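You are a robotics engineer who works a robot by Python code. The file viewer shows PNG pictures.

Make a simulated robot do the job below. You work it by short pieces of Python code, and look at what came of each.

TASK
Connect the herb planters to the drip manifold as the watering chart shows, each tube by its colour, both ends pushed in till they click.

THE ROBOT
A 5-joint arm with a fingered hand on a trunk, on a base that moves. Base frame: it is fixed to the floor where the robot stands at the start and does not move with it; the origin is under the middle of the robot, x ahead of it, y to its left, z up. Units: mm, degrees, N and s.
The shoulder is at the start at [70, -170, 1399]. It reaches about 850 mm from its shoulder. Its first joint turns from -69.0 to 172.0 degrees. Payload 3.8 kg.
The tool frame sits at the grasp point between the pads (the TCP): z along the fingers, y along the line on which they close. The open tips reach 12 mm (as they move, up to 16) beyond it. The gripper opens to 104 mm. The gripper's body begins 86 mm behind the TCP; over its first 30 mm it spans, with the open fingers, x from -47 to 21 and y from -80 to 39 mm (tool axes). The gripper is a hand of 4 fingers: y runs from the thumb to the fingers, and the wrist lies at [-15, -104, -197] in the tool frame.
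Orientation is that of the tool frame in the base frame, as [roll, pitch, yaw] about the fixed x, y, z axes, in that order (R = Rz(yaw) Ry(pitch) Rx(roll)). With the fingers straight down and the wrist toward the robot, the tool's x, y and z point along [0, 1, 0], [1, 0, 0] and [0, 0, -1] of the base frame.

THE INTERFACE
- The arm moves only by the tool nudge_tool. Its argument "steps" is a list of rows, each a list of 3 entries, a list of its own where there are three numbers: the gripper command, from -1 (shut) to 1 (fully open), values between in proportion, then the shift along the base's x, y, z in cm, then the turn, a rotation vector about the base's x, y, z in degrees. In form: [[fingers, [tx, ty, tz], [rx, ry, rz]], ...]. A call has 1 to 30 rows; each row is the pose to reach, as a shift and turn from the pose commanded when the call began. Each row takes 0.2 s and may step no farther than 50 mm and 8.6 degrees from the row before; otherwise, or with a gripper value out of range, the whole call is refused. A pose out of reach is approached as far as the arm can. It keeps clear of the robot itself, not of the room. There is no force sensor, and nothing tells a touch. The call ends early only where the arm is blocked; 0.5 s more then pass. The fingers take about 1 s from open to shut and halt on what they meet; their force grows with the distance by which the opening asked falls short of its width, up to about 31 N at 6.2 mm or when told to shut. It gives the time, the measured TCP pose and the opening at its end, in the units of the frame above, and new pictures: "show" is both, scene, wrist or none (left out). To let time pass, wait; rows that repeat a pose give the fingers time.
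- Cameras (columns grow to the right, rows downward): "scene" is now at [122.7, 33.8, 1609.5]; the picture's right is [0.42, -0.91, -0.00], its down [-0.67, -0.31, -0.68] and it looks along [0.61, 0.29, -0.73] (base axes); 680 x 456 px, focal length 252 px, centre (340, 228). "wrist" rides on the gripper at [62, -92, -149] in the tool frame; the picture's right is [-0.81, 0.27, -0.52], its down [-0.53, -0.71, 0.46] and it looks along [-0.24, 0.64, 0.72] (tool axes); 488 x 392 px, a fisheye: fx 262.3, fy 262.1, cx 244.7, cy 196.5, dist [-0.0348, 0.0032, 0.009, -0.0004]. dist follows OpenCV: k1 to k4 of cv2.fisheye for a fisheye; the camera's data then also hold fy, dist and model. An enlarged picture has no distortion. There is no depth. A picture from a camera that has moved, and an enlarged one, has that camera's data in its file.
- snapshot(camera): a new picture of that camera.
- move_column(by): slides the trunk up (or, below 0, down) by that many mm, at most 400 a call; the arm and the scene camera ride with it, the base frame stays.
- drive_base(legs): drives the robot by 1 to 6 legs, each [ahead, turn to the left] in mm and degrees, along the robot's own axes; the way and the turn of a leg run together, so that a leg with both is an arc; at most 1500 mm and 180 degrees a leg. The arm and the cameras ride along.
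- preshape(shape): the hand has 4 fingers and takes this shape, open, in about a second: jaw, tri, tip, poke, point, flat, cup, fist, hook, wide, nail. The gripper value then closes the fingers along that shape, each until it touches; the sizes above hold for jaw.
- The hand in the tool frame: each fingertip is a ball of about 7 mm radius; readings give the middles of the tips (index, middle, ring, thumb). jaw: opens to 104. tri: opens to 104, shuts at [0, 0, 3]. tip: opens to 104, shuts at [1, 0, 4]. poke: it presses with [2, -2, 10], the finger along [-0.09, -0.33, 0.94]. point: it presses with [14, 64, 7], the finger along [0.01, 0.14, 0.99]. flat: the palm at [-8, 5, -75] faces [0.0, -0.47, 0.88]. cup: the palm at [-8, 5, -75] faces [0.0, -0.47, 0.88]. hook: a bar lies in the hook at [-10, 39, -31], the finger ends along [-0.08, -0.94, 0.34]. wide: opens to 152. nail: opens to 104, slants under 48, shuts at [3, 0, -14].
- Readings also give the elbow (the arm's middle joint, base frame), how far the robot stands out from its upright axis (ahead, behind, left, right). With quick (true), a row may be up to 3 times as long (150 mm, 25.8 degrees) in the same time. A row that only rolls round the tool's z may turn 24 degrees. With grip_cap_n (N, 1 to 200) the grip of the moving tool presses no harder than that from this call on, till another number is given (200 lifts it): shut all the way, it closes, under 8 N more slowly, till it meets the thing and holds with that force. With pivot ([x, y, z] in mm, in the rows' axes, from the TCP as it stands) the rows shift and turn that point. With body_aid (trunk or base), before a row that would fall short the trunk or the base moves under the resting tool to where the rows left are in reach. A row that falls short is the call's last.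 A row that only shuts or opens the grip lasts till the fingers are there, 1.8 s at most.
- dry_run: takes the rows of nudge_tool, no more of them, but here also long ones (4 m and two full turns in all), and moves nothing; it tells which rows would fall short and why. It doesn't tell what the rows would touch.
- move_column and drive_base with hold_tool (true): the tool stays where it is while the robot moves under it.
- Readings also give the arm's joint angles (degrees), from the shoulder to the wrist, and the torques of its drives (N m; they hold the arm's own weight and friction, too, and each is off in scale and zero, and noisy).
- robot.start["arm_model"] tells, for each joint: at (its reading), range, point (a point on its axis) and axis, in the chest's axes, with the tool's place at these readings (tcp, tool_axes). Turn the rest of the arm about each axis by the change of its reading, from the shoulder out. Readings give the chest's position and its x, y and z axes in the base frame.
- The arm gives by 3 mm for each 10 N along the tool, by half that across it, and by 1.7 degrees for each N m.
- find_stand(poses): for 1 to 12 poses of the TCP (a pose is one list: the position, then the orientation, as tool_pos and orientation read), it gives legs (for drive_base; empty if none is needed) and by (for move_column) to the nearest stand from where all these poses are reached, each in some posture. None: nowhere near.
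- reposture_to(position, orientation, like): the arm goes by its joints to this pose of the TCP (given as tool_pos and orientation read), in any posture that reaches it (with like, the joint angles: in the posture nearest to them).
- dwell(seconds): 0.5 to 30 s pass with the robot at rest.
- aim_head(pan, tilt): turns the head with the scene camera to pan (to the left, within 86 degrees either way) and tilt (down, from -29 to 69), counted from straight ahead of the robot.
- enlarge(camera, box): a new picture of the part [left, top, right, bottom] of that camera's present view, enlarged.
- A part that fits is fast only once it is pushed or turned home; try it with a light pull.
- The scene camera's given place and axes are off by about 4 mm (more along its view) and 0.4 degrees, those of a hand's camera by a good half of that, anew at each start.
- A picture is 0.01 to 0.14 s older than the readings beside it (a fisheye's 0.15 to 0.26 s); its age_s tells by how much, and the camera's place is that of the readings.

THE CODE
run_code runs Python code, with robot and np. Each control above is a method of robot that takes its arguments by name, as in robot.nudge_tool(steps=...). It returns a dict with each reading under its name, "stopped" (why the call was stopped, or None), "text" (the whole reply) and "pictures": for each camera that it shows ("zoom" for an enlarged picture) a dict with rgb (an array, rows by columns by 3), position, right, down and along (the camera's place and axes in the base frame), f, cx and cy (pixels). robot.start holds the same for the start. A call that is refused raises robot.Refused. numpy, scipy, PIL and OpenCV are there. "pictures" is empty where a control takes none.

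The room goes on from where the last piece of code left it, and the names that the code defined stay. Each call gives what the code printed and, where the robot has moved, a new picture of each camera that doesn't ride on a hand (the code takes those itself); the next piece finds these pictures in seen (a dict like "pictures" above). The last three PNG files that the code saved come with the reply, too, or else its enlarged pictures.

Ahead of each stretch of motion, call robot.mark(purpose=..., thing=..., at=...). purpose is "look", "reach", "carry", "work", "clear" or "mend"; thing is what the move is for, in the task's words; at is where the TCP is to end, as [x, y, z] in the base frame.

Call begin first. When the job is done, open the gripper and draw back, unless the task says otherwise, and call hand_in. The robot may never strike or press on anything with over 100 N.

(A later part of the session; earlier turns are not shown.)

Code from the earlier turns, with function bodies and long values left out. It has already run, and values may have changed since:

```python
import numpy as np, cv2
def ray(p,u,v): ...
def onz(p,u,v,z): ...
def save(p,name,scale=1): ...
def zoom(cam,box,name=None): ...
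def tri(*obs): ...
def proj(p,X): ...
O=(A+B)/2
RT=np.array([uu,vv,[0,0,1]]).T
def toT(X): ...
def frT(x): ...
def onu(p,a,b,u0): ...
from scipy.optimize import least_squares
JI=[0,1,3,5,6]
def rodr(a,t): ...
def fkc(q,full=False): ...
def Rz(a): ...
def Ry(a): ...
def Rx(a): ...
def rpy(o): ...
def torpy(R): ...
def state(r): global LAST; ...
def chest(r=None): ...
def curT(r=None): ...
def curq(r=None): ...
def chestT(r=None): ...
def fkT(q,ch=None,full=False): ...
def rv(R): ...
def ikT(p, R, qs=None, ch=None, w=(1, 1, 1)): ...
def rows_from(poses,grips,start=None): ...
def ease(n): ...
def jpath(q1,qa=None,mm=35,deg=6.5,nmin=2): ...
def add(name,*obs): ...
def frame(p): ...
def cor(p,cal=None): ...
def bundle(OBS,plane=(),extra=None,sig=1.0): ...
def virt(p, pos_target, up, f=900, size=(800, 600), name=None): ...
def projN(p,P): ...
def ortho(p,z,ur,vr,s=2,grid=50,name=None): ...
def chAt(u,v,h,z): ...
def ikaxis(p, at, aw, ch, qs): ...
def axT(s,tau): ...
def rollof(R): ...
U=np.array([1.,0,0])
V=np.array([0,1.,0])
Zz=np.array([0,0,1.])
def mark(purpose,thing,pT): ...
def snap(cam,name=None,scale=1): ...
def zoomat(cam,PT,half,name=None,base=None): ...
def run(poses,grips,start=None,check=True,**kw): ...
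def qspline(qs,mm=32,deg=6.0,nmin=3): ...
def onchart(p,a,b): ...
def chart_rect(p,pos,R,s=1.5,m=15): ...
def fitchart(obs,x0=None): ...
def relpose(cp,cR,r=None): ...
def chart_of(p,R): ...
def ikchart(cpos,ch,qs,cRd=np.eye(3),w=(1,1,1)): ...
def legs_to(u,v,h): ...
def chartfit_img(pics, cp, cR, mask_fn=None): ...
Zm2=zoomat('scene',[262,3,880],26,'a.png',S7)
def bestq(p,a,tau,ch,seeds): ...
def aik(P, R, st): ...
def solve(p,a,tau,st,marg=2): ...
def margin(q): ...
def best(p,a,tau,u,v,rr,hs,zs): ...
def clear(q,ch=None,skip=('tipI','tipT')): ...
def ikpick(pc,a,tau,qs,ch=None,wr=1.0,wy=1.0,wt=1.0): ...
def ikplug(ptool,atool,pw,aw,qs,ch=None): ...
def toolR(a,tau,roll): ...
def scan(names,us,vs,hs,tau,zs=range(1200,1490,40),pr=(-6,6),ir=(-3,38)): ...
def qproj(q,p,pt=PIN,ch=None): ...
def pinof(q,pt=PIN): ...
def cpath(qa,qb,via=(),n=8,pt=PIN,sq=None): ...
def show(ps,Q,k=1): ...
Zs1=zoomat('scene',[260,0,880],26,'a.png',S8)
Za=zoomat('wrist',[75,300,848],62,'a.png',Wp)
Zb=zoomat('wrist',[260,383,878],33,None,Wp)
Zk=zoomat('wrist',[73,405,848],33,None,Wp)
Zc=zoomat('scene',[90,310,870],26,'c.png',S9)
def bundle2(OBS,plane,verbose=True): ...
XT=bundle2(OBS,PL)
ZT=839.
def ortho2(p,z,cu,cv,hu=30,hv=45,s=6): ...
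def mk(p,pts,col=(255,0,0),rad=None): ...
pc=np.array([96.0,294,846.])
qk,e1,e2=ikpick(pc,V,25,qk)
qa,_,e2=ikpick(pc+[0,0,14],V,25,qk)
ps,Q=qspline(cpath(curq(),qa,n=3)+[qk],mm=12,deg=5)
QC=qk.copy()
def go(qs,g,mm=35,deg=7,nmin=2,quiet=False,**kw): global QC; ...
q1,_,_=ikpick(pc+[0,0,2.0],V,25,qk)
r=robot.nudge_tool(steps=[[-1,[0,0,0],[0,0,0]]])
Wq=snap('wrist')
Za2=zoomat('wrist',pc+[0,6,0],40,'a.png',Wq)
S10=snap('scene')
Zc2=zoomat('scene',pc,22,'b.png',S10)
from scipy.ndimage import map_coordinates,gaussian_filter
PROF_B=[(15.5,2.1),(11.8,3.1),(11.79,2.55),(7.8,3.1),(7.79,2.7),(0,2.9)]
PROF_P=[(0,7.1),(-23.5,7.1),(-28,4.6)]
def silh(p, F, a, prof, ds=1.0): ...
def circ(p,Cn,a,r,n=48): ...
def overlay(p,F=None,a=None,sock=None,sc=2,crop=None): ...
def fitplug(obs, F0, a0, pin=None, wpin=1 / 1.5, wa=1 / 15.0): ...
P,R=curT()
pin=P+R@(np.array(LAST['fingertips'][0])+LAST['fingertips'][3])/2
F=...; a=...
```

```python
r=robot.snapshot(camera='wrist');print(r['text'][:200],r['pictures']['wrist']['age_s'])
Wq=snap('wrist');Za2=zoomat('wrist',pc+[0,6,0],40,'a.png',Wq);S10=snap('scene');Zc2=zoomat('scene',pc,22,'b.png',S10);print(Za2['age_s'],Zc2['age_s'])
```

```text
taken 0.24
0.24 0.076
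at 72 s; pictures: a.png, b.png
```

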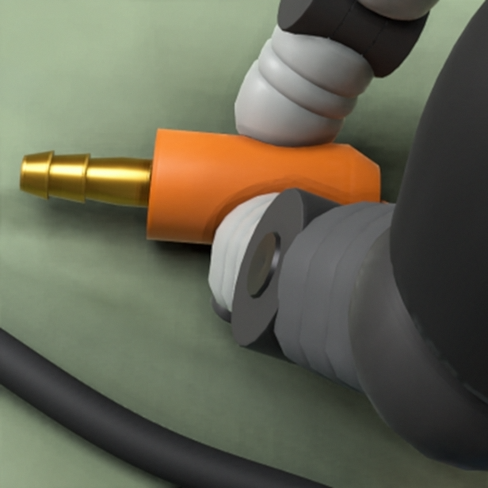

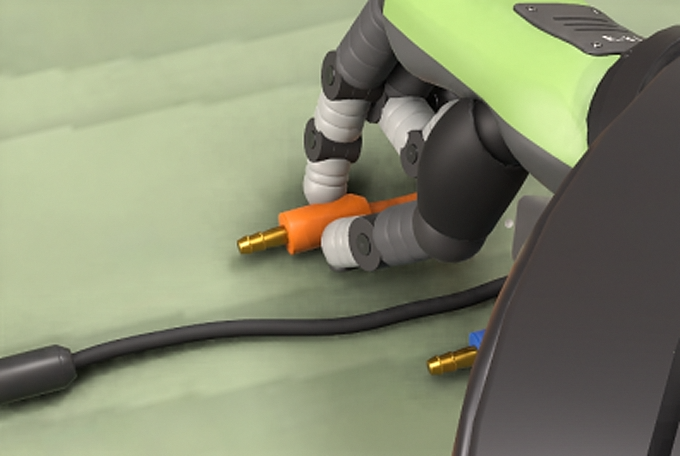

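```python
SK=dict(o1=np.array([260.4,89.0,877.]),o3=np.array([260,0.8,877.]),o4=np.array([259.8,-43.1,877.]),basil=np.array([261.5,382,877.]),mint=np.array([259,-246.4,877.]),oreg=np.array([258.5,-382.6,877.]))
AT=axT(1,25);FT=np.array([2,0.3,2.])+16.9*AT   # plug axis and face in the tool frame
def qins(sock,gap,qs,off=(0,0,0)):
    q,e=ikplug(FT+15.5*AT,AT,sock+np.array([-gap,0,0])+np.array(off,float),U,qs)
    if e>0.3: print('IK miss',e)
    return q
qi=qins(SK['o1'],22,np.array([-20,48,79,-71,145.]));print(qi,rollof(fkT(qi)[1]))
ql,_,_=ikpick(pc+[2,0,25],V,25,QC)
mark('carry','orange tube, left end, to outlet 1',fkT(qins(SK['o1'],-15.5,qi))[0])
path=cpath(ql,qi,via=[[150,215,915]],n=6)
r=go(path,-1,mm=30,deg=7)
r=robot.dwell(seconds=0.5);state(r);print(r['fingertips'])
def looks(sock,hw=42,hs=22):
    global Ww,Zw,Ss,Zs
    P,R=curT();tip=P+R@(FT+15.5*AT);mid=(tip+sock)/2 if np.linalg.norm(tip-sock)<60 else tip
    Ww=snap('wrist');Zw=zoomat('wrist',mid-[10,0,0],hw,'a.png',Ww);Ss=snap('scene');Zs=zoomat('scene',mid-[10,0,0],hs,'b.png',Ss)
    print('wrist: tip',proj(cor(Zw),frT(tip)),'socket',proj(cor(Zw),frT(sock)),'| scene: tip',proj(cor(Zs),frT(tip)),'socket',proj(cor(Zs),frT(sock)))
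looks(SK['o1'],55);save(Ww,'w.png',2)
```

```text
[-23.   48.8  80.5 -71.8 147. ] -5.946301907001233
21 rows; least clearance (24.7, 'ringk', 'table') at row 0 [ 97.2 293.1 866.9]
stopped None | TCP(T) [203.8  89.4 877.9] rpy(T) [173.5 -24.9   2.8] w 8.2 | base [-372.1  461.8] 35.4 chestz 1409.5 q [-22.9  48.8  80.4 -71.7 146.7] t 76.4
  off aim [ 0.5  0.  -0. ] [ 0.1 -0.   0.1] torques [2.23, 13.05, 2.15, -0.31, 0.1]
stopped None | TCP(T) [203.3  89.3 878.1] rpy(T) [173.4 -24.7   2.9] w 8.2 | base [-372.1  461.8] 35.4 chestz 1409.4 q [-23.   48.9  80.5 -71.8 146.7] t 77.0
[[0.9, 10.9, 2.7], [-8.5, -2.1, -59.1], [-26.2, -4.2, -66.0], [0.0, -9.4, 2.2]]
wrist: tip [267.2 229.2] socket [150.3 190.7] | scene: tip [342.9 228.3] socket [317.3 181.9]
at 77 s; pictures: scene, a.png, b.png, w.png
```

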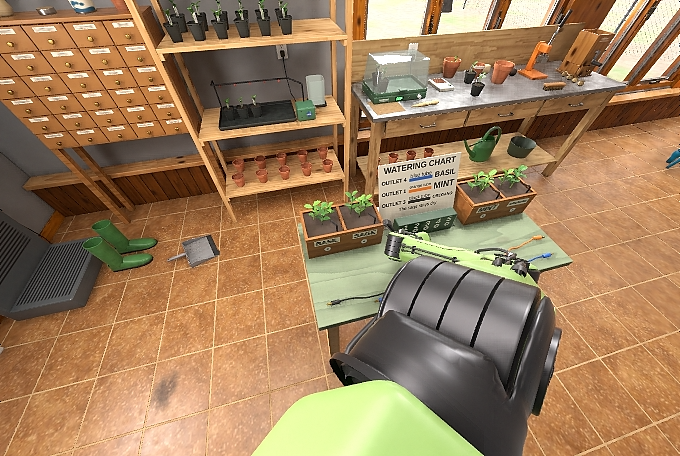

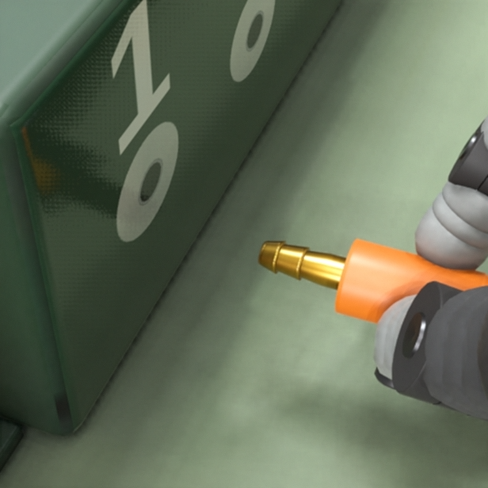

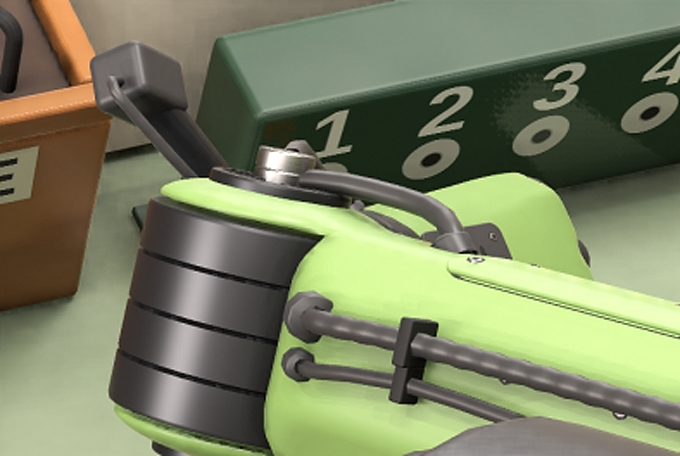

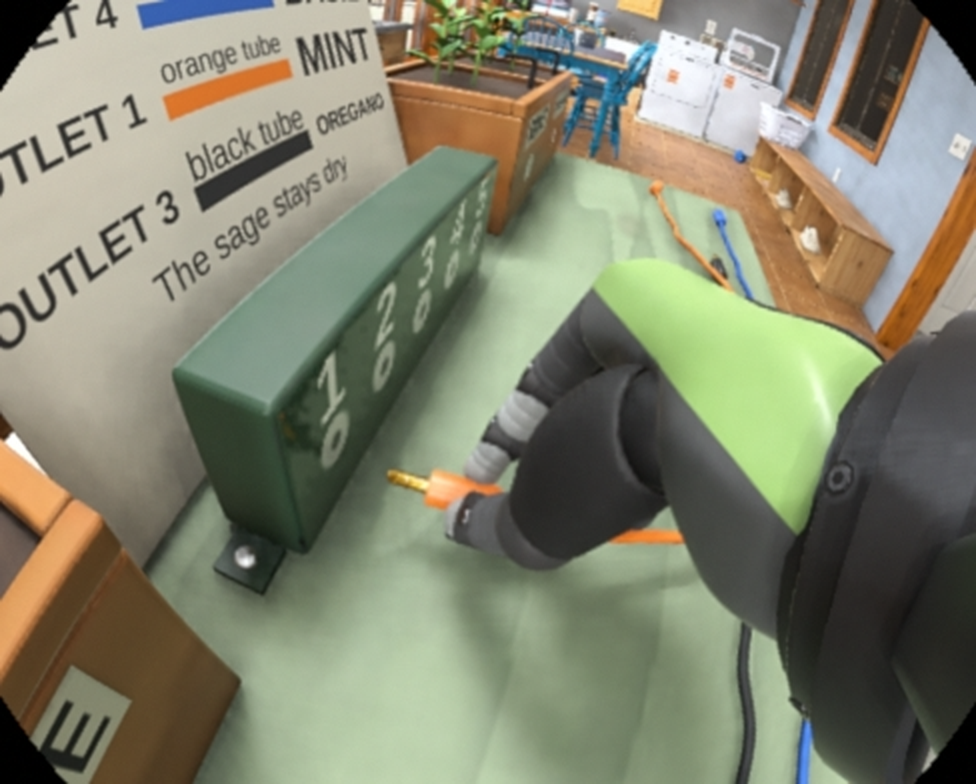

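```python
def edges(p,m,nrm,half=7,sig=1.0,pol=None):
    im=p.setdefault('_g%g'%sig,None)
    if im is None:
        im=p['_g%g'%sig]=np.stack([gaussian_filter((p['rgb'][...,k]/255.)**2.2,sig) for k in range(3)],-1)
    t=np.arange(-half,half+.01,.25);xy=m[:,None,:]+t[None,:,None]*nrm[:,None,:]
    pr=np.stack([map_coordinates(im[...,k],[xy[...,1],xy[...,0]],order=1,mode='nearest') for k in range(3)],-1)
    g=np.linalg.norm(np.gradient(pr,axis=1),axis=-1)
    g=np.apply_along_axis(lambda x:np.convolve(x,np.ones(5)/5,'same'),1,g)*np.exp(-(t/(1.2*half))**2)
    i=np.clip(np.argmax(g,1),1,len(t)-2);k=np.arange(len(m));a,b,c_=g[k,i-1],g[k,i],g[k,i+1]
    off=t[i]+.25*np.clip(0.5*(a-c_)/np.minimum(a-2*b+c_,-1e-12),-1,1)
    H,W_=im.shape[:2];ok=(m[:,0]>half)&(m[:,0]<W_-half)&(m[:,1]>half)&(m[:,1]<H-half)&(np.abs(off)<half-0.6)
    return m+off[:,None]*nrm,ok
def normals(m):
    d=np.gradient(m,axis=0);d/=np.linalg.norm(d,axis=1)[:,None];return np.stack([-d[:,1],d[:,0]],1)
def fitcont(fn,x0,prior=None,halves=(9,5,3),verbose=True):
    # fn(x) -> list of (picture, polyline)
    x=np.array(x0,float)
    for h in halves:
        cs=fn(x);E=[]
        for p,m in cs:
            n=normals(m);e,ok=edges(p,m,n,h);E.append((e,n,ok))
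        def f(x): return np.concatenate([(((m-e)*n).sum(1)*ok)/0.5 for (p,m),(e,n,ok) in zip(fn(x),E)]+([prior(x)] if prior else []))
        s=least_squares(f,x,loss='cauchy');x=s.x
    if verbose: print('  median residual px',round(float(np.median(np.abs(s.fun))*.5),2),'n',len(s.fun))
    return x
def ringsize(p,S):
    x=fitcont(lambda x:[(p,circ(p,np.array([S[0],x[0],x[1]]),U,x[2],90))],[S[1],S[2],11],halves=(12,6,3));return x
print('basil',ringsize(Zb,XT['basil']),np.linalg.norm(toT(cor(Zb)['position'])-XT['basil']))
for n in ('o1','o2','o3','o4'): print(n,np.round(ringsize(Zs1,XT[n]),2).tolist(),np.round(ringsize(Zm2,XT[n]),2).tolist())
def plugc(p,F,a,r,s0=-1,s1=-22):
    return [(p,m) for m in silh(p,F,a,[(s0,r),(s1,r)],0.4)[0]]
for nm,p,F,s1 in (('blue',Za,XT['bL']-15.5*V,-14),('black',Zk,XT['kL']-15.5*V,-22)):
    x=fitcont(lambda x:plugc(p,np.array([x[0],F[1],847.]),Rz(x[1])@V,x[2],-1.5,s1),[F[0],0,6.6],halves=(12,6,3));print(nm,np.round(x,2).tolist(),toT(cor(p)['position']))
P,R=curT();Zt=zoomat('wrist',P+R@(FT+2*AT),32,'a.png',Ww);Zr=zoomat('wrist',SK['o1'],32,'b.png',Ww);print(Zt['f'])
```

```text
median residual px 0.2 n 90
basil [381.  876.4  11.1] 325.96894651106203
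  median residual px 0.08 n 90
  median residual px 0.11 n 90
o1 [88.36, 876.24, 10.94] [88.59, 877.07, 10.89]
  median residual px 0.08 n 90
  median residual px 0.11 n 90
o2 [44.25, 876.37, 10.98] [44.57, 877.25, 10.97]
  median residual px 0.08 n 90
  median residual px 0.09 n 90
o3 [0.28, 876.51, 10.92] [0.75, 877.27, 10.88]
  median residual px 0.11 n 90
  median residual px 0.07 n 90
o4 [-43.78, 876.49, 11.04] [-43.22, 877.27, 11.01]
  median residual px 0.06 n 62
blue [45.29, -0.14, 6.13] [  11.5  269.4 1052.9]
  median residual px 0.2 n 102
black [75.94, -1.16, 6.67] [  11.5  269.4 1052.9]
1820.4
at 77 s; pictures: a.png, b.png
```

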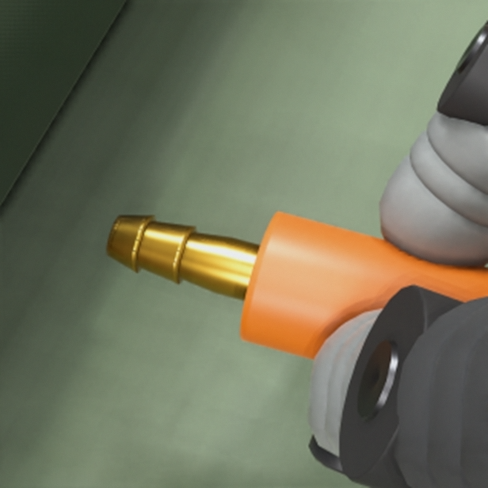

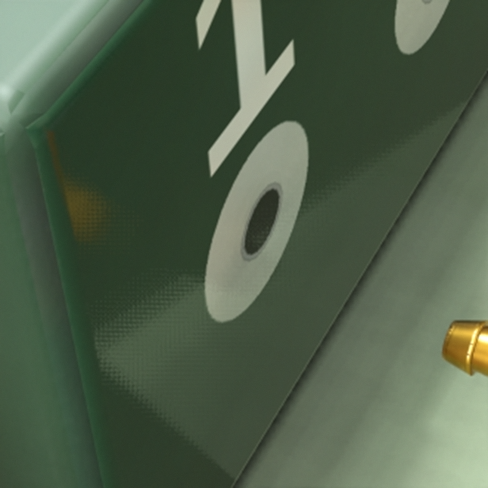

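```python
PROF_P=[(0,6.5),(-23.5,6.5),(-28,4.2)]
PROF_B=[(15.5,2.1),(11.8,3.0),(11.79,2.5),(7.8,3.0),(7.79,2.6),(0,2.7)]
def overlay(p,F=None,a=None,sock=None,sc=2,crop=None):
    im=cv2.resize(p['rgb'],None,fx=sc,fy=sc,interpolation=cv2.INTER_CUBIC)
    def pl(m,col): cv2.polylines(im,[np.round(((m+.5)*sc-.5)*16).astype(np.int32)],False,col,1,cv2.LINE_AA,4)
    if F is not None:
        for prof in (PROF_B,PROF_P):
            for m in silh(p,F,a,prof,0.5)[0]: pl(m,(255,0,255))
        for s,r in (PROF_B[0],PROF_B[1],PROF_B[3],PROF_P[0],PROF_P[1]): pl(circ(p,F+s*a,a,r),(255,0,255))
    if sock is not None:
        for r in (3.5,11): pl(circ(p,np.array(sock,float),U,r),(255,0,0))
    if crop is not None: im=im[crop[1]*sc:crop[3]*sc,crop[0]*sc:crop[2]*sc]
    return im
save(overlay(Zk,np.array([75.6,415.9,847]),Rz(-1)@V,sc=3,crop=(140,110,420,340)),'a.png')
save(overlay(Za,np.array([45.2,266,847]),V,sc=4,crop=(230,350,440,488)),'b.png')
```

```text
at 77 s; pictures: a.png, b.png
```

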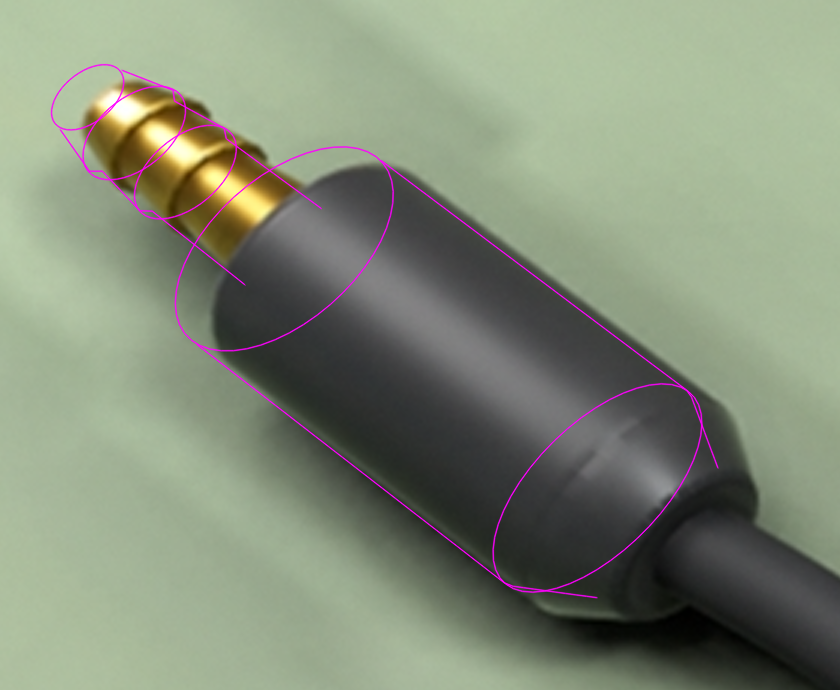

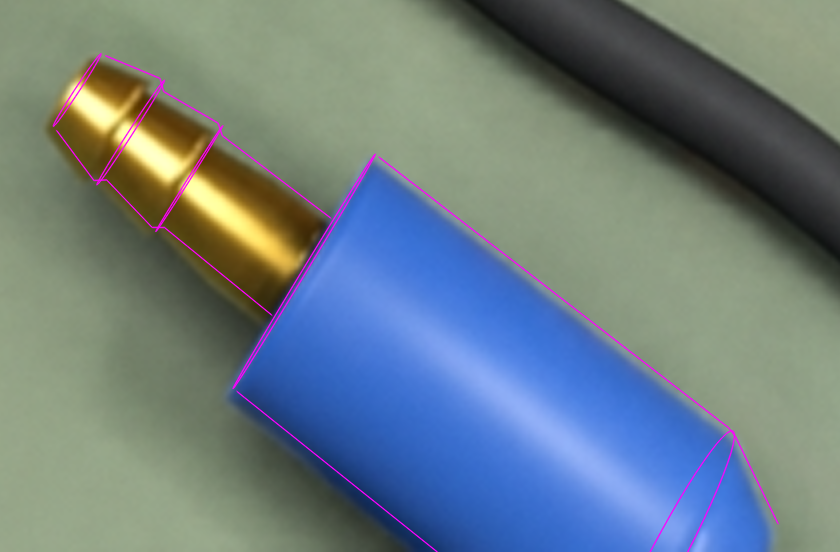

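```python
PROF_B=[(15.5,2.15),(11.8,3.0),(11.79,2.5),(7.8,3.0),(7.79,2.6),(3.5,2.95),(0,3.0)]
def arc(p,Cn,a,r,t0,t1,n,front=True):
    o=toT(cor(p)['position']);w=(o-Cn)-((o-Cn)@a)*a;w/=np.linalg.norm(w);w2=np.cross(a,w);t=np.radians(np.linspace(t0,t1,n))
    if not front: w=-w
    return projN(cor(p),(Cn+r*(np.cos(t)[:,None]*w+np.sin(t)[:,None]*w2))@RT.T+O)
def autoplug(p,F0,a0,smax=(-9,-7),halves=(10,5,3),wa=1/6.,wd=1/6.):
    e1=np.cross(a0,Zz);e1/=np.linalg.norm(e1);e2=np.cross(a0,e1);o=toT(cor(p)['position']);dv=(F0-o)/np.linalg.norm(F0-o)
    def un(x):
        a=a0+np.radians(x[3])*e1+np.radians(x[4])*e2;return x[:3],a/np.linalg.norm(a)
    def fn(x):
        F,a=un(x);out=[]
        for k in (0,1):
            out.append((p,silh(p,F,a,[(-0.8,6.5),(smax[k],6.5)],0.15)[0][k]))
            out.append((p,silh(p,F,a,[(14.9,2.29),(12.3,2.88)],0.3)[0][k]))
            out.append((p,silh(p,F,a,[(11.0,2.6),(8.4,2.93)],0.3)[0][k]))
        side=(o-F)@a>0
        out.append((p,arc(p,F,a,6.5,-80,80,50,True)))
        if side:
            out.append((p,arc(p,F,a,6.5,40,80,12,False)));out.append((p,arc(p,F,a,6.5,-80,-40,12,False)))
        out.append((p,arc(p,F+15.5*a,a,2.15,-65,65,20,not((o-F-15.5*a)@a>0))))
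        return out
    x=fitcont(fn,np.r_[F0,0,0],prior=lambda x:np.r_[x[3]*wa,x[4]*wa,((x[:3]-F0)@dv)*wd],halves=halves);F,a=un(x)
    print('plug face',F,'axis',np.round(a,3).tolist());return F,a
def autoring(p,S,t=(0,360),wd=1/3.,halves=(16,7,3)):
    def fn(x):
        tt=np.radians(np.linspace(*t,90));return [(p,projN(cor(p),(x+11*(np.cos(tt)[:,None]*V+np.sin(tt)[:,None]*Zz))@RT.T+O))]
    x=fitcont(fn,S,prior=lambda x:(x-S)*wd,halves=halves);print('ring',x);return x
P,R=curT()
def seed(p,tipxy,facexy,F0,a0):
    # slide the model across the view so that tip and face lie on the clicked pixels
    o,d1=ray(cor(p),*tipxy);_,d2=ray(cor(p),*facexy);o=toT(o);d1=RT.T@d1;d2=RT.T@d2
    F=o+d2*np.linalg.norm(F0-o);T=o+d1*((F+15.5*a0-o)@d1);a=(T-F)/np.linalg.norm(T-F);return F,a
F,a=autoplug(Zt,*seed(Zt,(113,236),(259,274),P+R@FT,R@AT))
S=autoring(Zr,SK['o1']+[0,-1,0])
print('in tool',R.T@(F-P),np.round(R.T@a,3).tolist(),' tip to socket',S-(F+15.5*a))
pin=P+R@(np.array(LAST['fingertips'][0])+LAST['fingertips'][3])/2;print('axis from pinch (tool)',R.T@((F-pin)-((F-pin)@a)*a),(F-pin)@a)
save(overlay(Zt,F,a,crop=(80,180,480,400)),'a.png');save(overlay(Zr,sock=S,crop=(150,90,360,350)),'b.png')
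```

```text
Traceback (most recent call last):
  File "code65", line 34, in <module>
    F,a=autoplug(Zt,*seed(Zt,(113,236),(259,274),P+R@FT,R@AT))
        ~~~~~~~~^^^^^^^^^^^^^^^^^^^^^^^^^^^^^^^^^^^^^^^^^^^^^^
  File "code65", line 23, in autoplug
    x=fitcont(fn,np.r_[F0,0,0],prior=lambda x:np.r_[x[3]*wa,x[4]*wa,((x[:3]-F0)@dv)*wd],halves=halves);F,a=un(x)
  File "code63", line 24, in fitcont
    s=least_squares(f,x,loss='cauchy');x=s.x
  File "code63", line 23, in f
    def f(x): return np.concatenate([(((m-e)*n).sum(1)*ok)/0.5 for (p,m),(e,n,ok) in zip(fn(x),E)]+([prior(x)] if prior else []))
                                        ~^~
ValueError: operands could not be broadcast together with shapes (12,2) (20,2)
at 77 s; pictures: none, as the robot has not moved
```

```python
def autoplug(p,F0,a0,smax=(-9,-7),halves=(10,5,3),wa=1/6.,wd=1/6.):
    e1=np.cross(a0,Zz);e1/=np.linalg.norm(e1);e2=np.cross(a0,e1);o=toT(cor(p)['position']);dv=(F0-o)/np.linalg.norm(F0-o)
    def un(x):
        a=a0+np.radians(x[3])*e1+np.radians(x[4])*e2;return x[:3],a/np.linalg.norm(a)
    def fn(x):
        F,a=un(x);out=[]
        for k in (0,1):
            out.append((p,silh(p,F,a,[(-0.8,6.5),(smax[k],6.5)],0.15)[0][k]))
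            out.append((p,silh(p,F,a,[(14.9,2.29),(12.3,2.88)],0.3)[0][k]))
            out.append((p,silh(p,F,a,[(11.0,2.6),(8.4,2.93)],0.3)[0][k]))
        out.append((p,arc(p,F,a,6.5,-80,80,50,True)))
        out.append((p,arc(p,F+15.5*a,a,2.15,-65,65,20,not((o-F0-15.5*a0)@a0>0))))
        return out
    x=fitcont(fn,np.r_[F0,0,0],prior=lambda x:np.r_[x[3]*wa,x[4]*wa,((x[:3]-F0)@dv)*wd],halves=halves);F,a=un(x)
    print('plug face',F,'axis',np.round(a,3).tolist());return F,a
F,a=autoplug(Zt,*seed(Zt,(113,236),(259,274),P+R@FT,R@AT))
S=autoring(Zr,SK['o1']+[0,-1,0])
print('in tool',R.T@(F-P),np.round(R.T@a,3).tolist(),' tip to socket',S-(F+15.5*a))
pin=P+R@(np.array(LAST['fingertips'][0])+LAST['fingertips'][3])/2;print('axis from pinch (tool)',R.T@((F-pin)-((F-pin)@a)*a),(F-pin)@a)
save(overlay(Zt,F,a,crop=(80,180,480,400)),'a.png');save(overlay(Zr,sock=S,crop=(150,90,360,350)),'b.png')
```

```text
median residual px 0.09 n 200
plug face [222.7  91.  874.5] axis [0.998, 0.031, -0.049]
  median residual px 0.15 n 93
ring [261.   88.3 878.5]
in tool [16.1 -2.  11.3] [0.887, -0.033, 0.461]  tip to socket [22.9 -3.2  4.8]
axis from pinch (tool) [-0.3 -2.1  0.5] 18.058498922310793
at 77 s; pictures: a.png, b.png
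```

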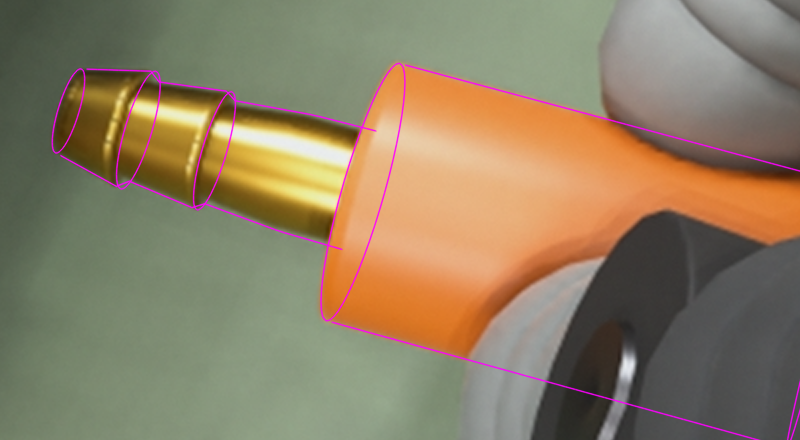

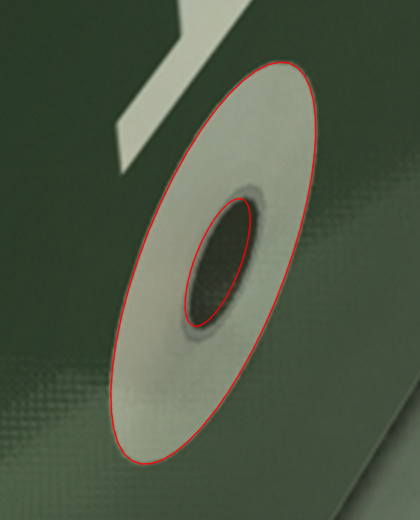

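```python
def setrel(F,a,S):
    global FT,AT,SC,UC
    P,R=curT();FT=R.T@(F-P);AT=R.T@a
    Pc,Rc=fkT(QC);SC=Pc+Rc@(R.T@(S-P));UC=Rc@R.T@U
    print('in tool',FT,np.round(AT,3).tolist(),'tip to socket',S-(F+15.5*a))
def qgap(gap,qs=None,off=(0,0,0)):
    q,e=ikplug(FT+15.5*AT,AT,SC-gap*UC+np.array(off,float),UC,QC if qs is None else qs)
    if e>0.3: print('IK miss',e)
    return q
setrel(F,a,S)
mark('work','orange tube, left end, into outlet 1',fkT(qgap(-15.5))[0])
r=go([qgap(10),qgap(3)],-1,mm=7,deg=3)
r=robot.dwell(seconds=0.5);state(r)
def measure(S0,t=(0,360),smax=(-9,-7),ring=True,tip=None,face=None):
    global Ww,Zt,F,a,S
    P,R=curT();F0=P+R@FT;a0=R@AT
    Ww=snap('wrist');Zt=zoomat('wrist',(F0+np.array(S0))/2,34,None,Ww)
    if tip: F0,a0=seed(Zt,tip,face,F0,a0)
    F,a=autoplug(Zt,F0,a0,smax)
    S=autoring(Zt,np.array(S0),t,halves=(10,5,3)) if ring else np.array(S0)
    print('in tool',R.T@(F-P),np.round(R.T@a,3).tolist(),' tip to socket',S-(F+15.5*a))
    save(overlay(Zt,F,a,S,crop=(0,80,488,420)),'a.png');save(Zt,'b.png')
measure(S)
```

```text
in tool [16.1 -2.  11.3] [0.887, -0.033, 0.461] tip to socket [22.9 -3.2  4.8]
4 rows; least clearance (35.1, 'idx', 'man') at row 3 [222.6  86.4 880.9]
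stopped None | TCP(T) [223.6  87.4 880.3] rpy(T) [174.8 -27.5   0.3] w 9.3 | base [-372.1  461.8] 35.4 chestz 1409.4 q [-19.9  48.7  77.  -69.9 148. ] t 78.2
  off aim [ 1.   1.  -0.6] [-0.2  0.2 -0.1] torques [2.35, 14.29, 2.64, -0.19, 0.05]
stopped None | TCP(T) [223.4  87.1 880.4] rpy(T) [174.8 -27.5   0.3] w 10.3 | base [-372.1  461.8] 35.4 chestz 1409.4 q [-19.9  48.8  77.1 -70.  148. ] t 78.7
  median residual px 0.31 n 200
plug face [246.8  77.8 861.7] axis [0.991, 0.045, 0.127]
  median residual px 0.23 n 93
ring [260.6  88.4 878.8]
in tool [12.1  7.  28.1] [0.938, -0.07, 0.34]  tip to socket [-1.5  9.9 15.2]
at 79 s; pictures: scene, a.png, b.png
```

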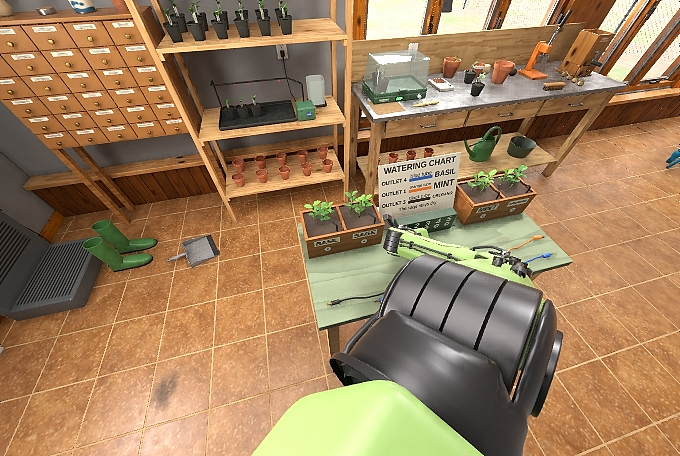

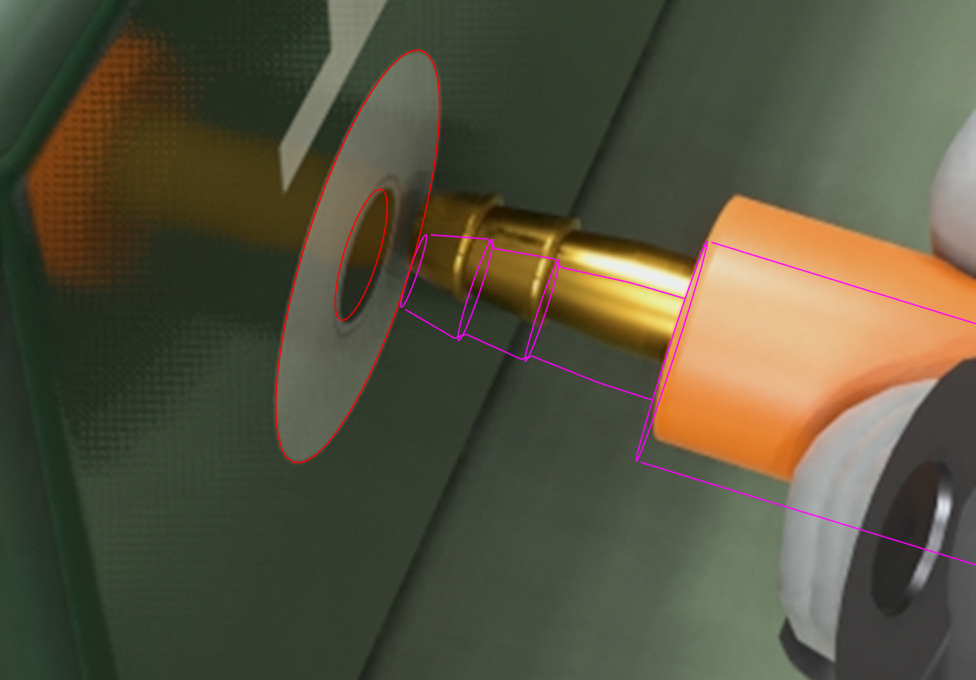

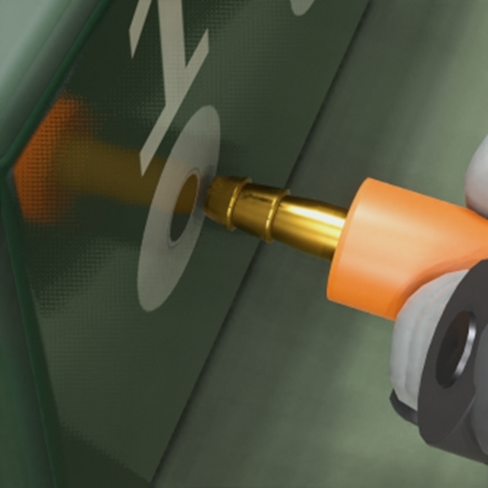

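```python
print(LAST['fingertips'])
measure(S,tip=(210,197),face=(349,239))
```

```text
[[1.2, 10.7, 4.0], [-8.5, -2.1, -59.1], [-26.2, -4.2, -66.0], [1.9, -9.5, 1.9]]
  median residual px 0.09 n 200
plug face [242.4  87.3 879.8] axis [0.999, -0.043, 0.011]
  median residual px 0.24 n 93
ring [260.6  88.4 878.8]
in tool [16.6 -0.9  9.2] [0.891, 0.007, 0.454]  tip to socket [ 2.8  1.7 -1.2]
at 79 s; pictures: a.png, b.png
```

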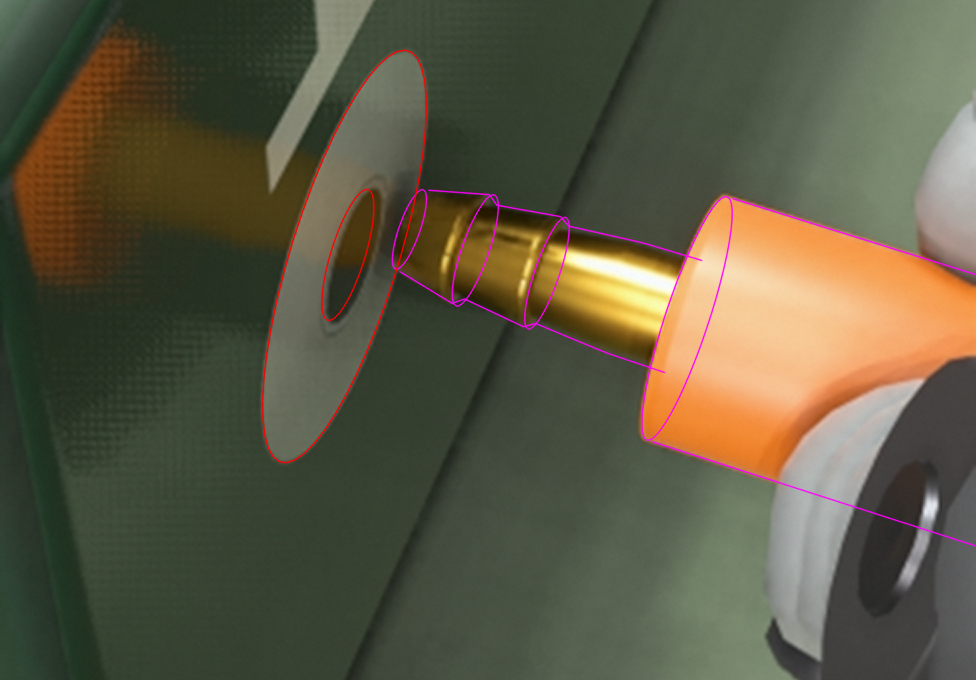

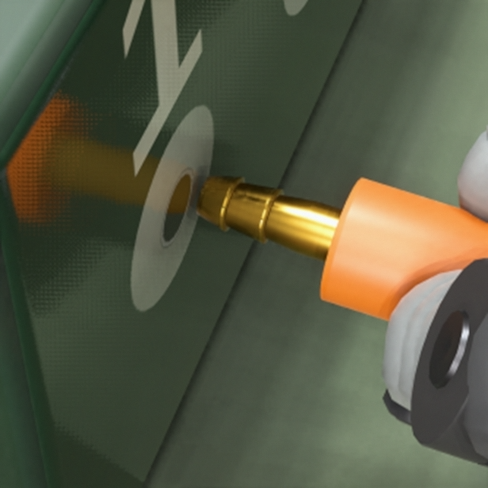

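```python
setrel(F,a,S);t0_=np.array(LAST['joint torques'])[JI]
r=go([qgap(1.5),qgap(-6)],-1,mm=2.5,deg=2)
r=robot.dwell(seconds=0.5);state(r);print(r['fingertips'],np.array(r['joint torques'])[JI]-t0_)
def look2(S0):
    global Ww,Zt
    P,R=curT();F0=P+R@FT;a0=R@AT
    Ww=snap('wrist');Zt=zoomat('wrist',(F0+np.array(S0))/2,34,None,Ww)
    save(overlay(Zt,F0,a0,S0,crop=(0,80,488,420)),'a.png');save(Zt,'b.png')
look2(S)
```

```text
in tool [16.6 -0.9  9.2] [0.891, 0.007, 0.454] tip to socket [ 2.8  1.7 -1.2]
10 rows; least clearance (25.0, 'idx', 'man') at row 9 [231.3  86.6 880. ]
stopped None | TCP(T) [231.6  87.6 882. ] rpy(T) [175.1 -27.2   2.7] w 0.0 | base [-372.1  461.8] 35.4 chestz 1409.4 q [-19.2  49.   75.8 -67.4 145.9] t 81.3
  off aim [0.3 0.9 2. ] [ 0.2 -0.1  0. ] torques [2.5, 14.16, 2.75, -0.15, 0.08]
stopped None | TCP(T) [231.7  87.1 881.8] rpy(T) [175.1 -27.2   2.7] w 0.0 | base [-372.1  461.8] 35.4 chestz 1409.4 q [-19.2  49.   75.7 -67.3 145.8] t 81.8
[[1.8, 4.7, 3.8], [-8.3, -3.6, -51.1], [-25.4, -7.4, -58.8], [-1.2, -3.1, 2.4]] [ 1.  -0.6  0.   0.  -0.1]
at 82 s; pictures: scene, a.png, b.png
```

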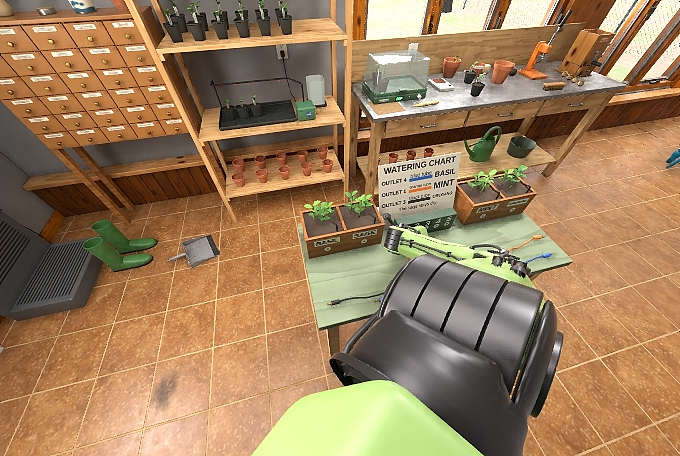

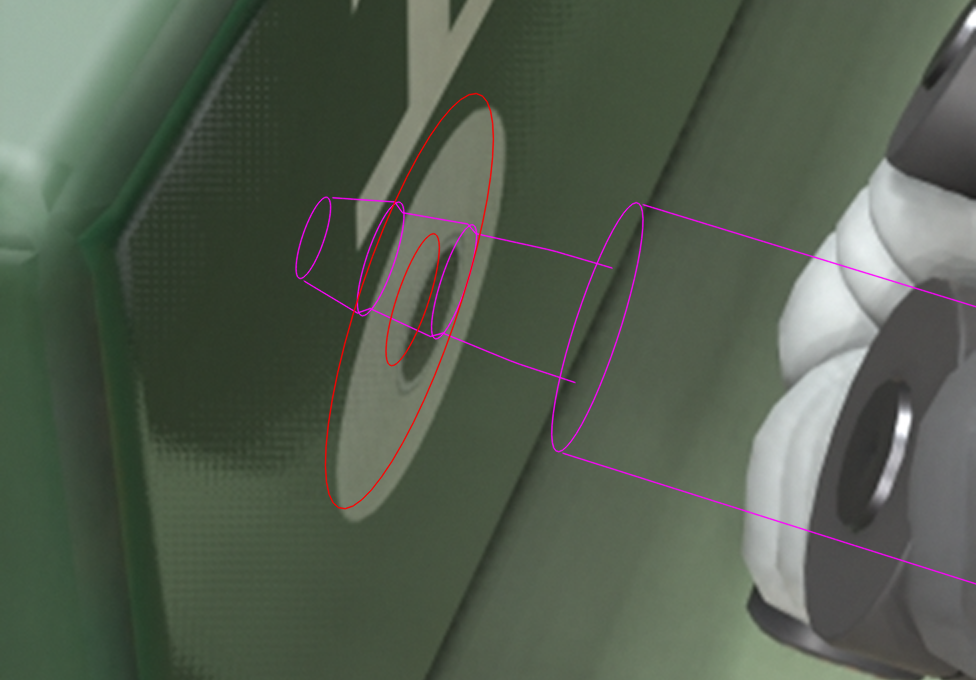

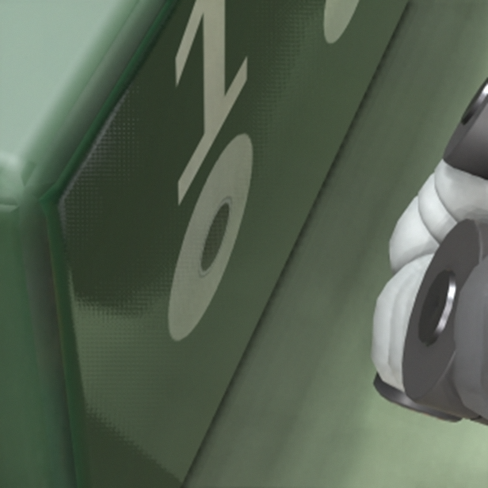

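```python
save(Ww,'w.png',2);Ss=snap('scene');Zs=zoomat('scene',[150,150,850],70,'b.png',Ss)
```

```text
at 82 s; pictures: w.png, b.png
```

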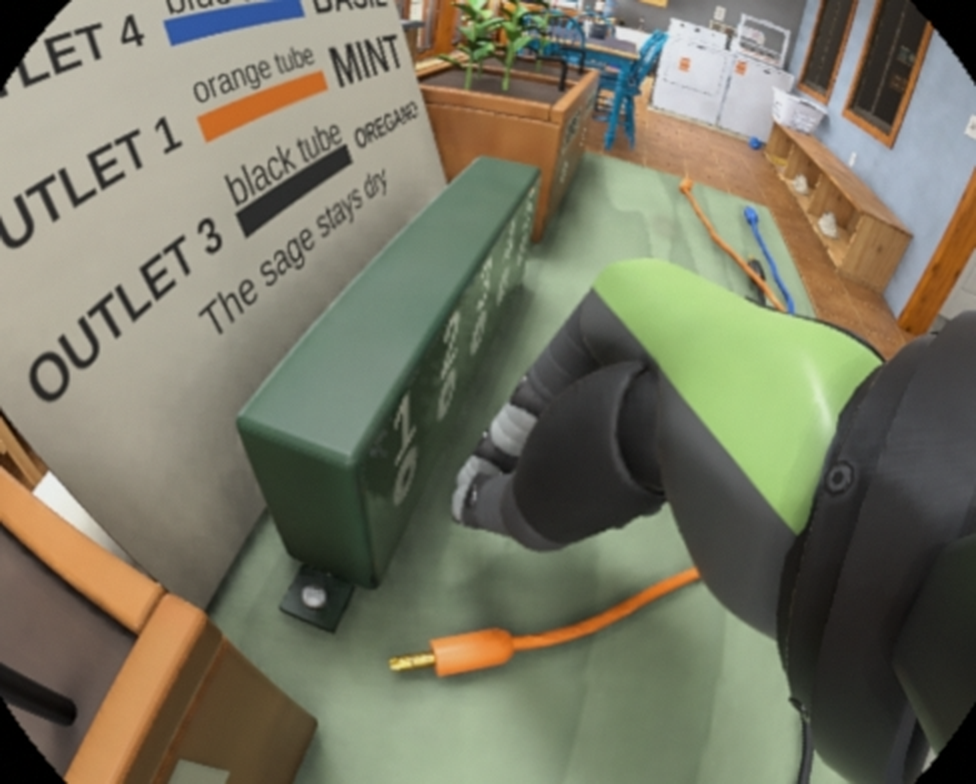

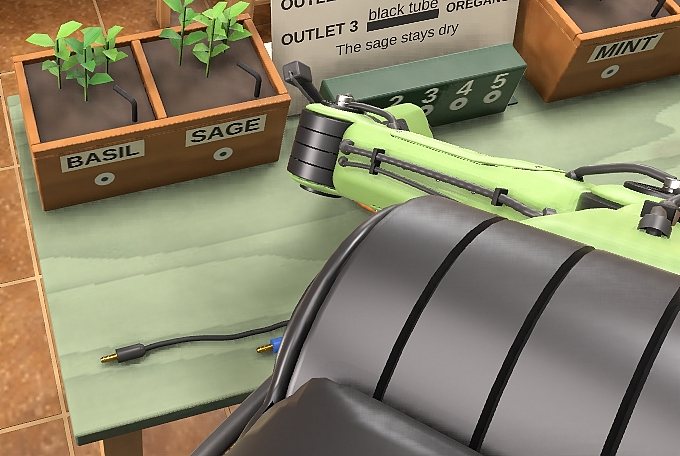

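```python
ZP=847.
Zt=zoomat('wrist',toT(onz(cor(Ww),230,327,ZP)),36,None,Ww);save(Zt,'b.png')
tipw=toT(onz(cor(Ww),195,332,ZP));rear=toT(onz(cor(Ww),255,322,ZP));a0=(tipw-rear)/np.linalg.norm(tipw-rear);print(tipw,a0)
F,a=autoplug(Zt,tipw-15.5*a0,a0,smax=(-22,-22),halves=(14,8,4,3))
save(overlay(Zt,F,a,crop=(0,100,488,400)),'a.png')
ortho(Ww,ZT+3,(0,330),(-470,470),1.2,name='c.png');
```

```text
[244.7 146.8 847. ] [0.9 0.5 0. ]
  median residual px 0.06 n 387
plug face [230.4 140.5 852.2] axis [0.863, 0.505, -0.029]
at 82 s; pictures: b.png, a.png, c.png
```

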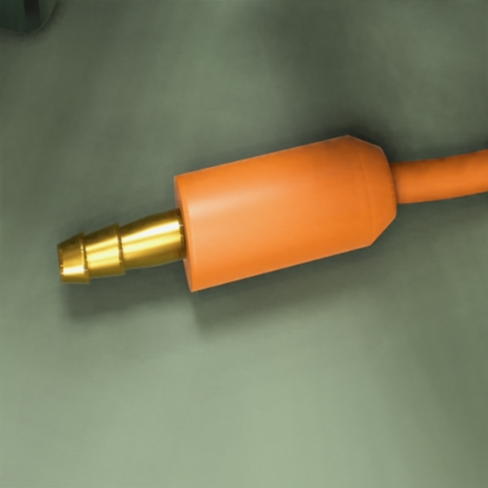

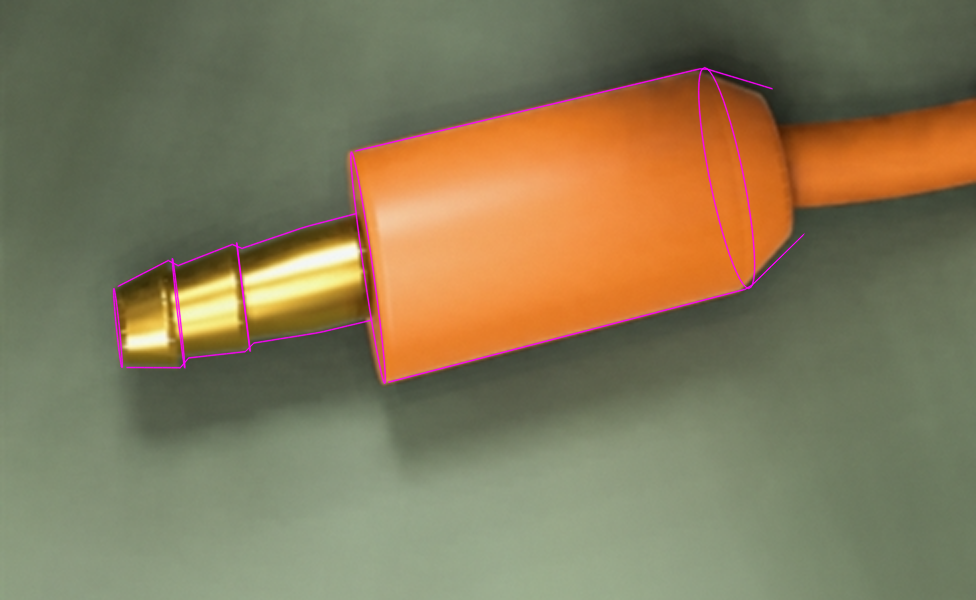

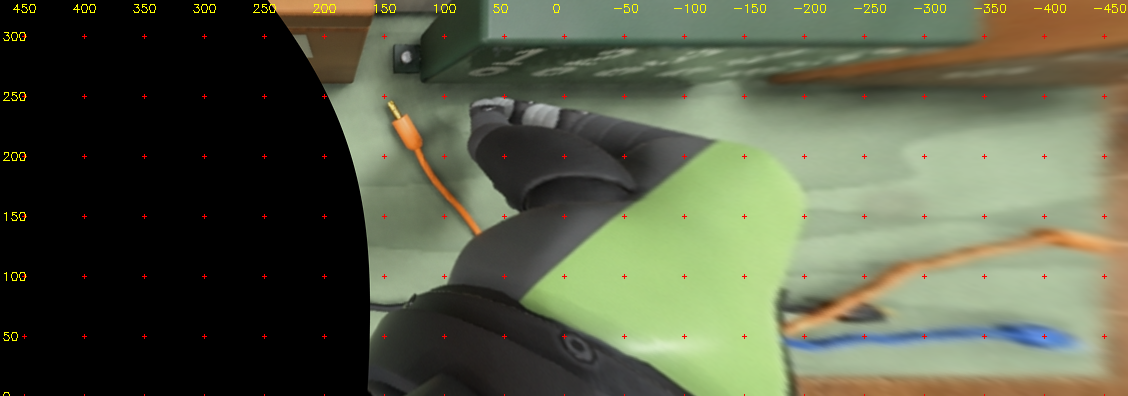

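```python
def fitscale(p,F0,a0,z,smax=-22):
    def un(x): return np.array([x[0],x[1],z]),Rz(x[2])@a0,x[3],x[4]
    o=toT(cor(p)['position'])
    def fn(x):
        F,a,k,r=un(x);out=[]
        for j in (0,1):
            out.append((p,silh(p,F,a,[(-1*k,r),(-22*k,r)],0.5*k-1e-6)[0][j][:40]))
            out.append((p,silh(p,F,a,[(-24.1*k,r-0.31),(-26.6*k,r-1.6)],0.3)[0][j][:7]))
        out.append((p,arc(p,F,a,r,-80,80,40,(o-F0)@a0>0)))
        out.append((p,arc(p,F+15.5*k*a,a,2.15,-65,65,20,not((o-F0-15.5*a0)@a0>0))))
        return out
    x=fitcont(fn,[F0[0],F0[1],0,1.02,6.6],halves=(6,4,3));print(np.round(x,3).tolist());return x
for z in (846,847.5):
    fitscale(Zt,F+[0.3,-1,0],a*[1,1,0]/np.linalg.norm(a[:2]),z)
    fitscale(Zk,np.array([75.9,413.6,z]),Rz(-1)@V,z)
    fitscale(Zc,np.array([75.6,415,z]),V,z)
    fitscale(Zc,np.array([96.2,310.5,z]),V,z)
Zr=zoomat('wrist',SK['o1'],34,None,Ww);S=autoring(Zr,np.array([260.4,88.6,878]))
def face(p,u,vr,zr,s=4,name=None,grid=10):
    zs=np.arange(zr[1],zr[0],-1/s);vs=np.arange(vr[1],vr[0],-1/s);Vv,Zv=np.meshgrid(vs,zs);Pp=np.stack([np.full_like(Vv,u),Vv,Zv],-1)@RT.T+O
    m=projN(cor(p),Pp).astype(np.float32);im=cv2.remap(p['rgb'],m[...,0],m[...,1],cv2.INTER_CUBIC).copy()
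    for z in range(int(np.ceil(zr[0]/grid))*grid,int(zr[1]),grid):
        cv2.putText(im,str(z),(2,int((zr[1]-z)*s)+4),0,0.35,(255,255,0),1)
        for v in range(int(np.ceil(vr[0]/grid))*grid,int(vr[1]),grid): cv2.drawMarker(im,(int(round((vr[1]-v)*s)),int(round((zr[1]-z)*s))),(255,0,0),cv2.MARKER_CROSS,3,1)
    if name: save(im,name)
    return im
save(np.vstack([face(Zs1,260.3,(20,135),(825,920),5),face(Ww,260.3,(20,135),(825,920),5)]),'a.png')
Zs=zoomat('scene',[90,-300,845],36,'b.png',Ss)
ortho(Zs,ZT+4,(0,250),(-500,-100),2,name='c.png');
```

```text
median residual px 0.09 n 154
[231.037, 138.929, 0.416, 1.021, 6.733]
Traceback (most recent call last):
  File "code72", line 16, in <module>
    fitscale(Zk,np.array([75.9,413.6,z]),Rz(-1)@V,z)
    ~~~~~~~~^^^^^^^^^^^^^^^^^^^^^^^^^^^^^^^^^^^^^^^^
  File "code72", line 13, in fitscale
    x=fitcont(fn,[F0[0],F0[1],0,1.02,6.6],halves=(6,4,3));print(np.round(x,3).tolist());return x
  File "code63", line 24, in fitcont
    s=least_squares(f,x,loss='cauchy');x=s.x
  File "code63", line 23, in f
    def f(x): return np.concatenate([(((m-e)*n).sum(1)*ok)/0.5 for (p,m),(e,n,ok) in zip(fn(x),E)]+([prior(x)] if prior else []))
                                        ~^~
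ValueError: operands could not be broadcast together with shapes (2,2) (40,2)
at 82 s; pictures: none, as the robot has not moved
```

```python
def sil1(p,F,a,s0,r0,s1,r1,n,j):
    c=cor(p);o=toT(c['position']);t=np.linspace(0,1,n);Cc=F+(s0+t*(s1-s0))[:,None]*a;w=np.cross(a,Cc-o);w/=np.linalg.norm(w,axis=1)[:,None]
    return projN(c,(Cc+(1,-1)[j]*(r0+t*(r1-r0))[:,None]*w)@RT.T+O)
def fitscale(p,F0,a0,z):
    def un(x): return np.array([x[0],x[1],z]),Rz(x[2])@a0,x[3],x[4]
    o=toT(cor(p)['position'])
    def fn(x):
        F,a,k,r=un(x);out=[]
        for j in (0,1):
            out.append((p,sil1(p,F,a,-1,r,-22,r,40,j)))
        out.append((p,arc(p,F,a,r,-80,80,40,(o-F0)@a0>0)))
        out.append((p,arc(p,F+15.5*k*a,a,2.15,-65,65,20,not((o-F0-15.5*a0)@a0>0))))
        return out
    x=fitcont(fn,[F0[0],F0[1],0,1.02,6.6],halves=(6,4,3),verbose=False);print(z,np.round(x,3).tolist());return x
for z in (846,847.5):
    fitscale(Zt,F+[0.3,-1,0],a*[1,1,0]/np.linalg.norm(a[:2]),z)
    fitscale(Zk,np.array([75.9,413.6,z]),Rz(-1)@V,z)
    fitscale(Zc,np.array([75.6,415,z]),V,z)
    fitscale(Zc,np.array([96.2,310.5,z]),V,z)
Zr=zoomat('wrist',SK['o1'],34,None,Ww);S=autoring(Zr,np.array([260.4,88.6,878]))
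def face(p,u,vr,zr,s=4,name=None,grid=10):
    zs=np.arange(zr[1],zr[0],-1/s);vs=np.arange(vr[1],vr[0],-1/s);Vv,Zv=np.meshgrid(vs,zs);Pp=np.stack([np.full_like(Vv,u),Vv,Zv],-1)@RT.T+O
    m=projN(cor(p),Pp).astype(np.float32);im=cv2.remap(p['rgb'],m[...,0],m[...,1],cv2.INTER_CUBIC).copy()
    for z in range(int(np.ceil(zr[0]/grid))*grid,int(zr[1]),grid):
        cv2.putText(im,str(z),(2,int((zr[1]-z)*s)+4),0,0.35,(255,255,0),1)
        for v in range(int(np.ceil(vr[0]/grid))*grid,int(vr[1]),grid): cv2.drawMarker(im,(int(round((vr[1]-v)*s)),int(round((zr[1]-z)*s))),(255,0,0),cv2.MARKER_CROSS,3,1)
    if name: save(im,name)
    return im
save(np.vstack([face(Zs1,260.3,(0,135),(825,920),5),face(Zm2,260.3,(0,135),(825,920),5)]),'a.png')
Zs=zoomat('scene',[90,-300,845],36,'b.png',Ss)
ortho(Zs,ZT+4,(0,250),(-500,-100),2,name='c.png');
```

```text
846 [230.8, 139.175, 0.234, 1.029, 6.378]
846 [76.162, 413.592, -0.014, 1.063, 6.719]
846 [74.904, 416.299, 0.675, 1.009, 6.465]
846 [96.288, 311.71, -0.34, 0.952, 6.593]
847.5 [230.901, 139.315, 0.423, 1.017, 6.687]
847.5 [75.803, 413.032, 0.393, 1.024, 6.493]
847.5 [74.267, 416.411, 0.665, 1.007, 6.453]
847.5 [96.31, 311.684, 0.456, 0.925, 5.793]
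  median residual px 0.19 n 93
ring [260.1  88.3 877.8]
at 82 s; pictures: a.png, b.png, c.png
```

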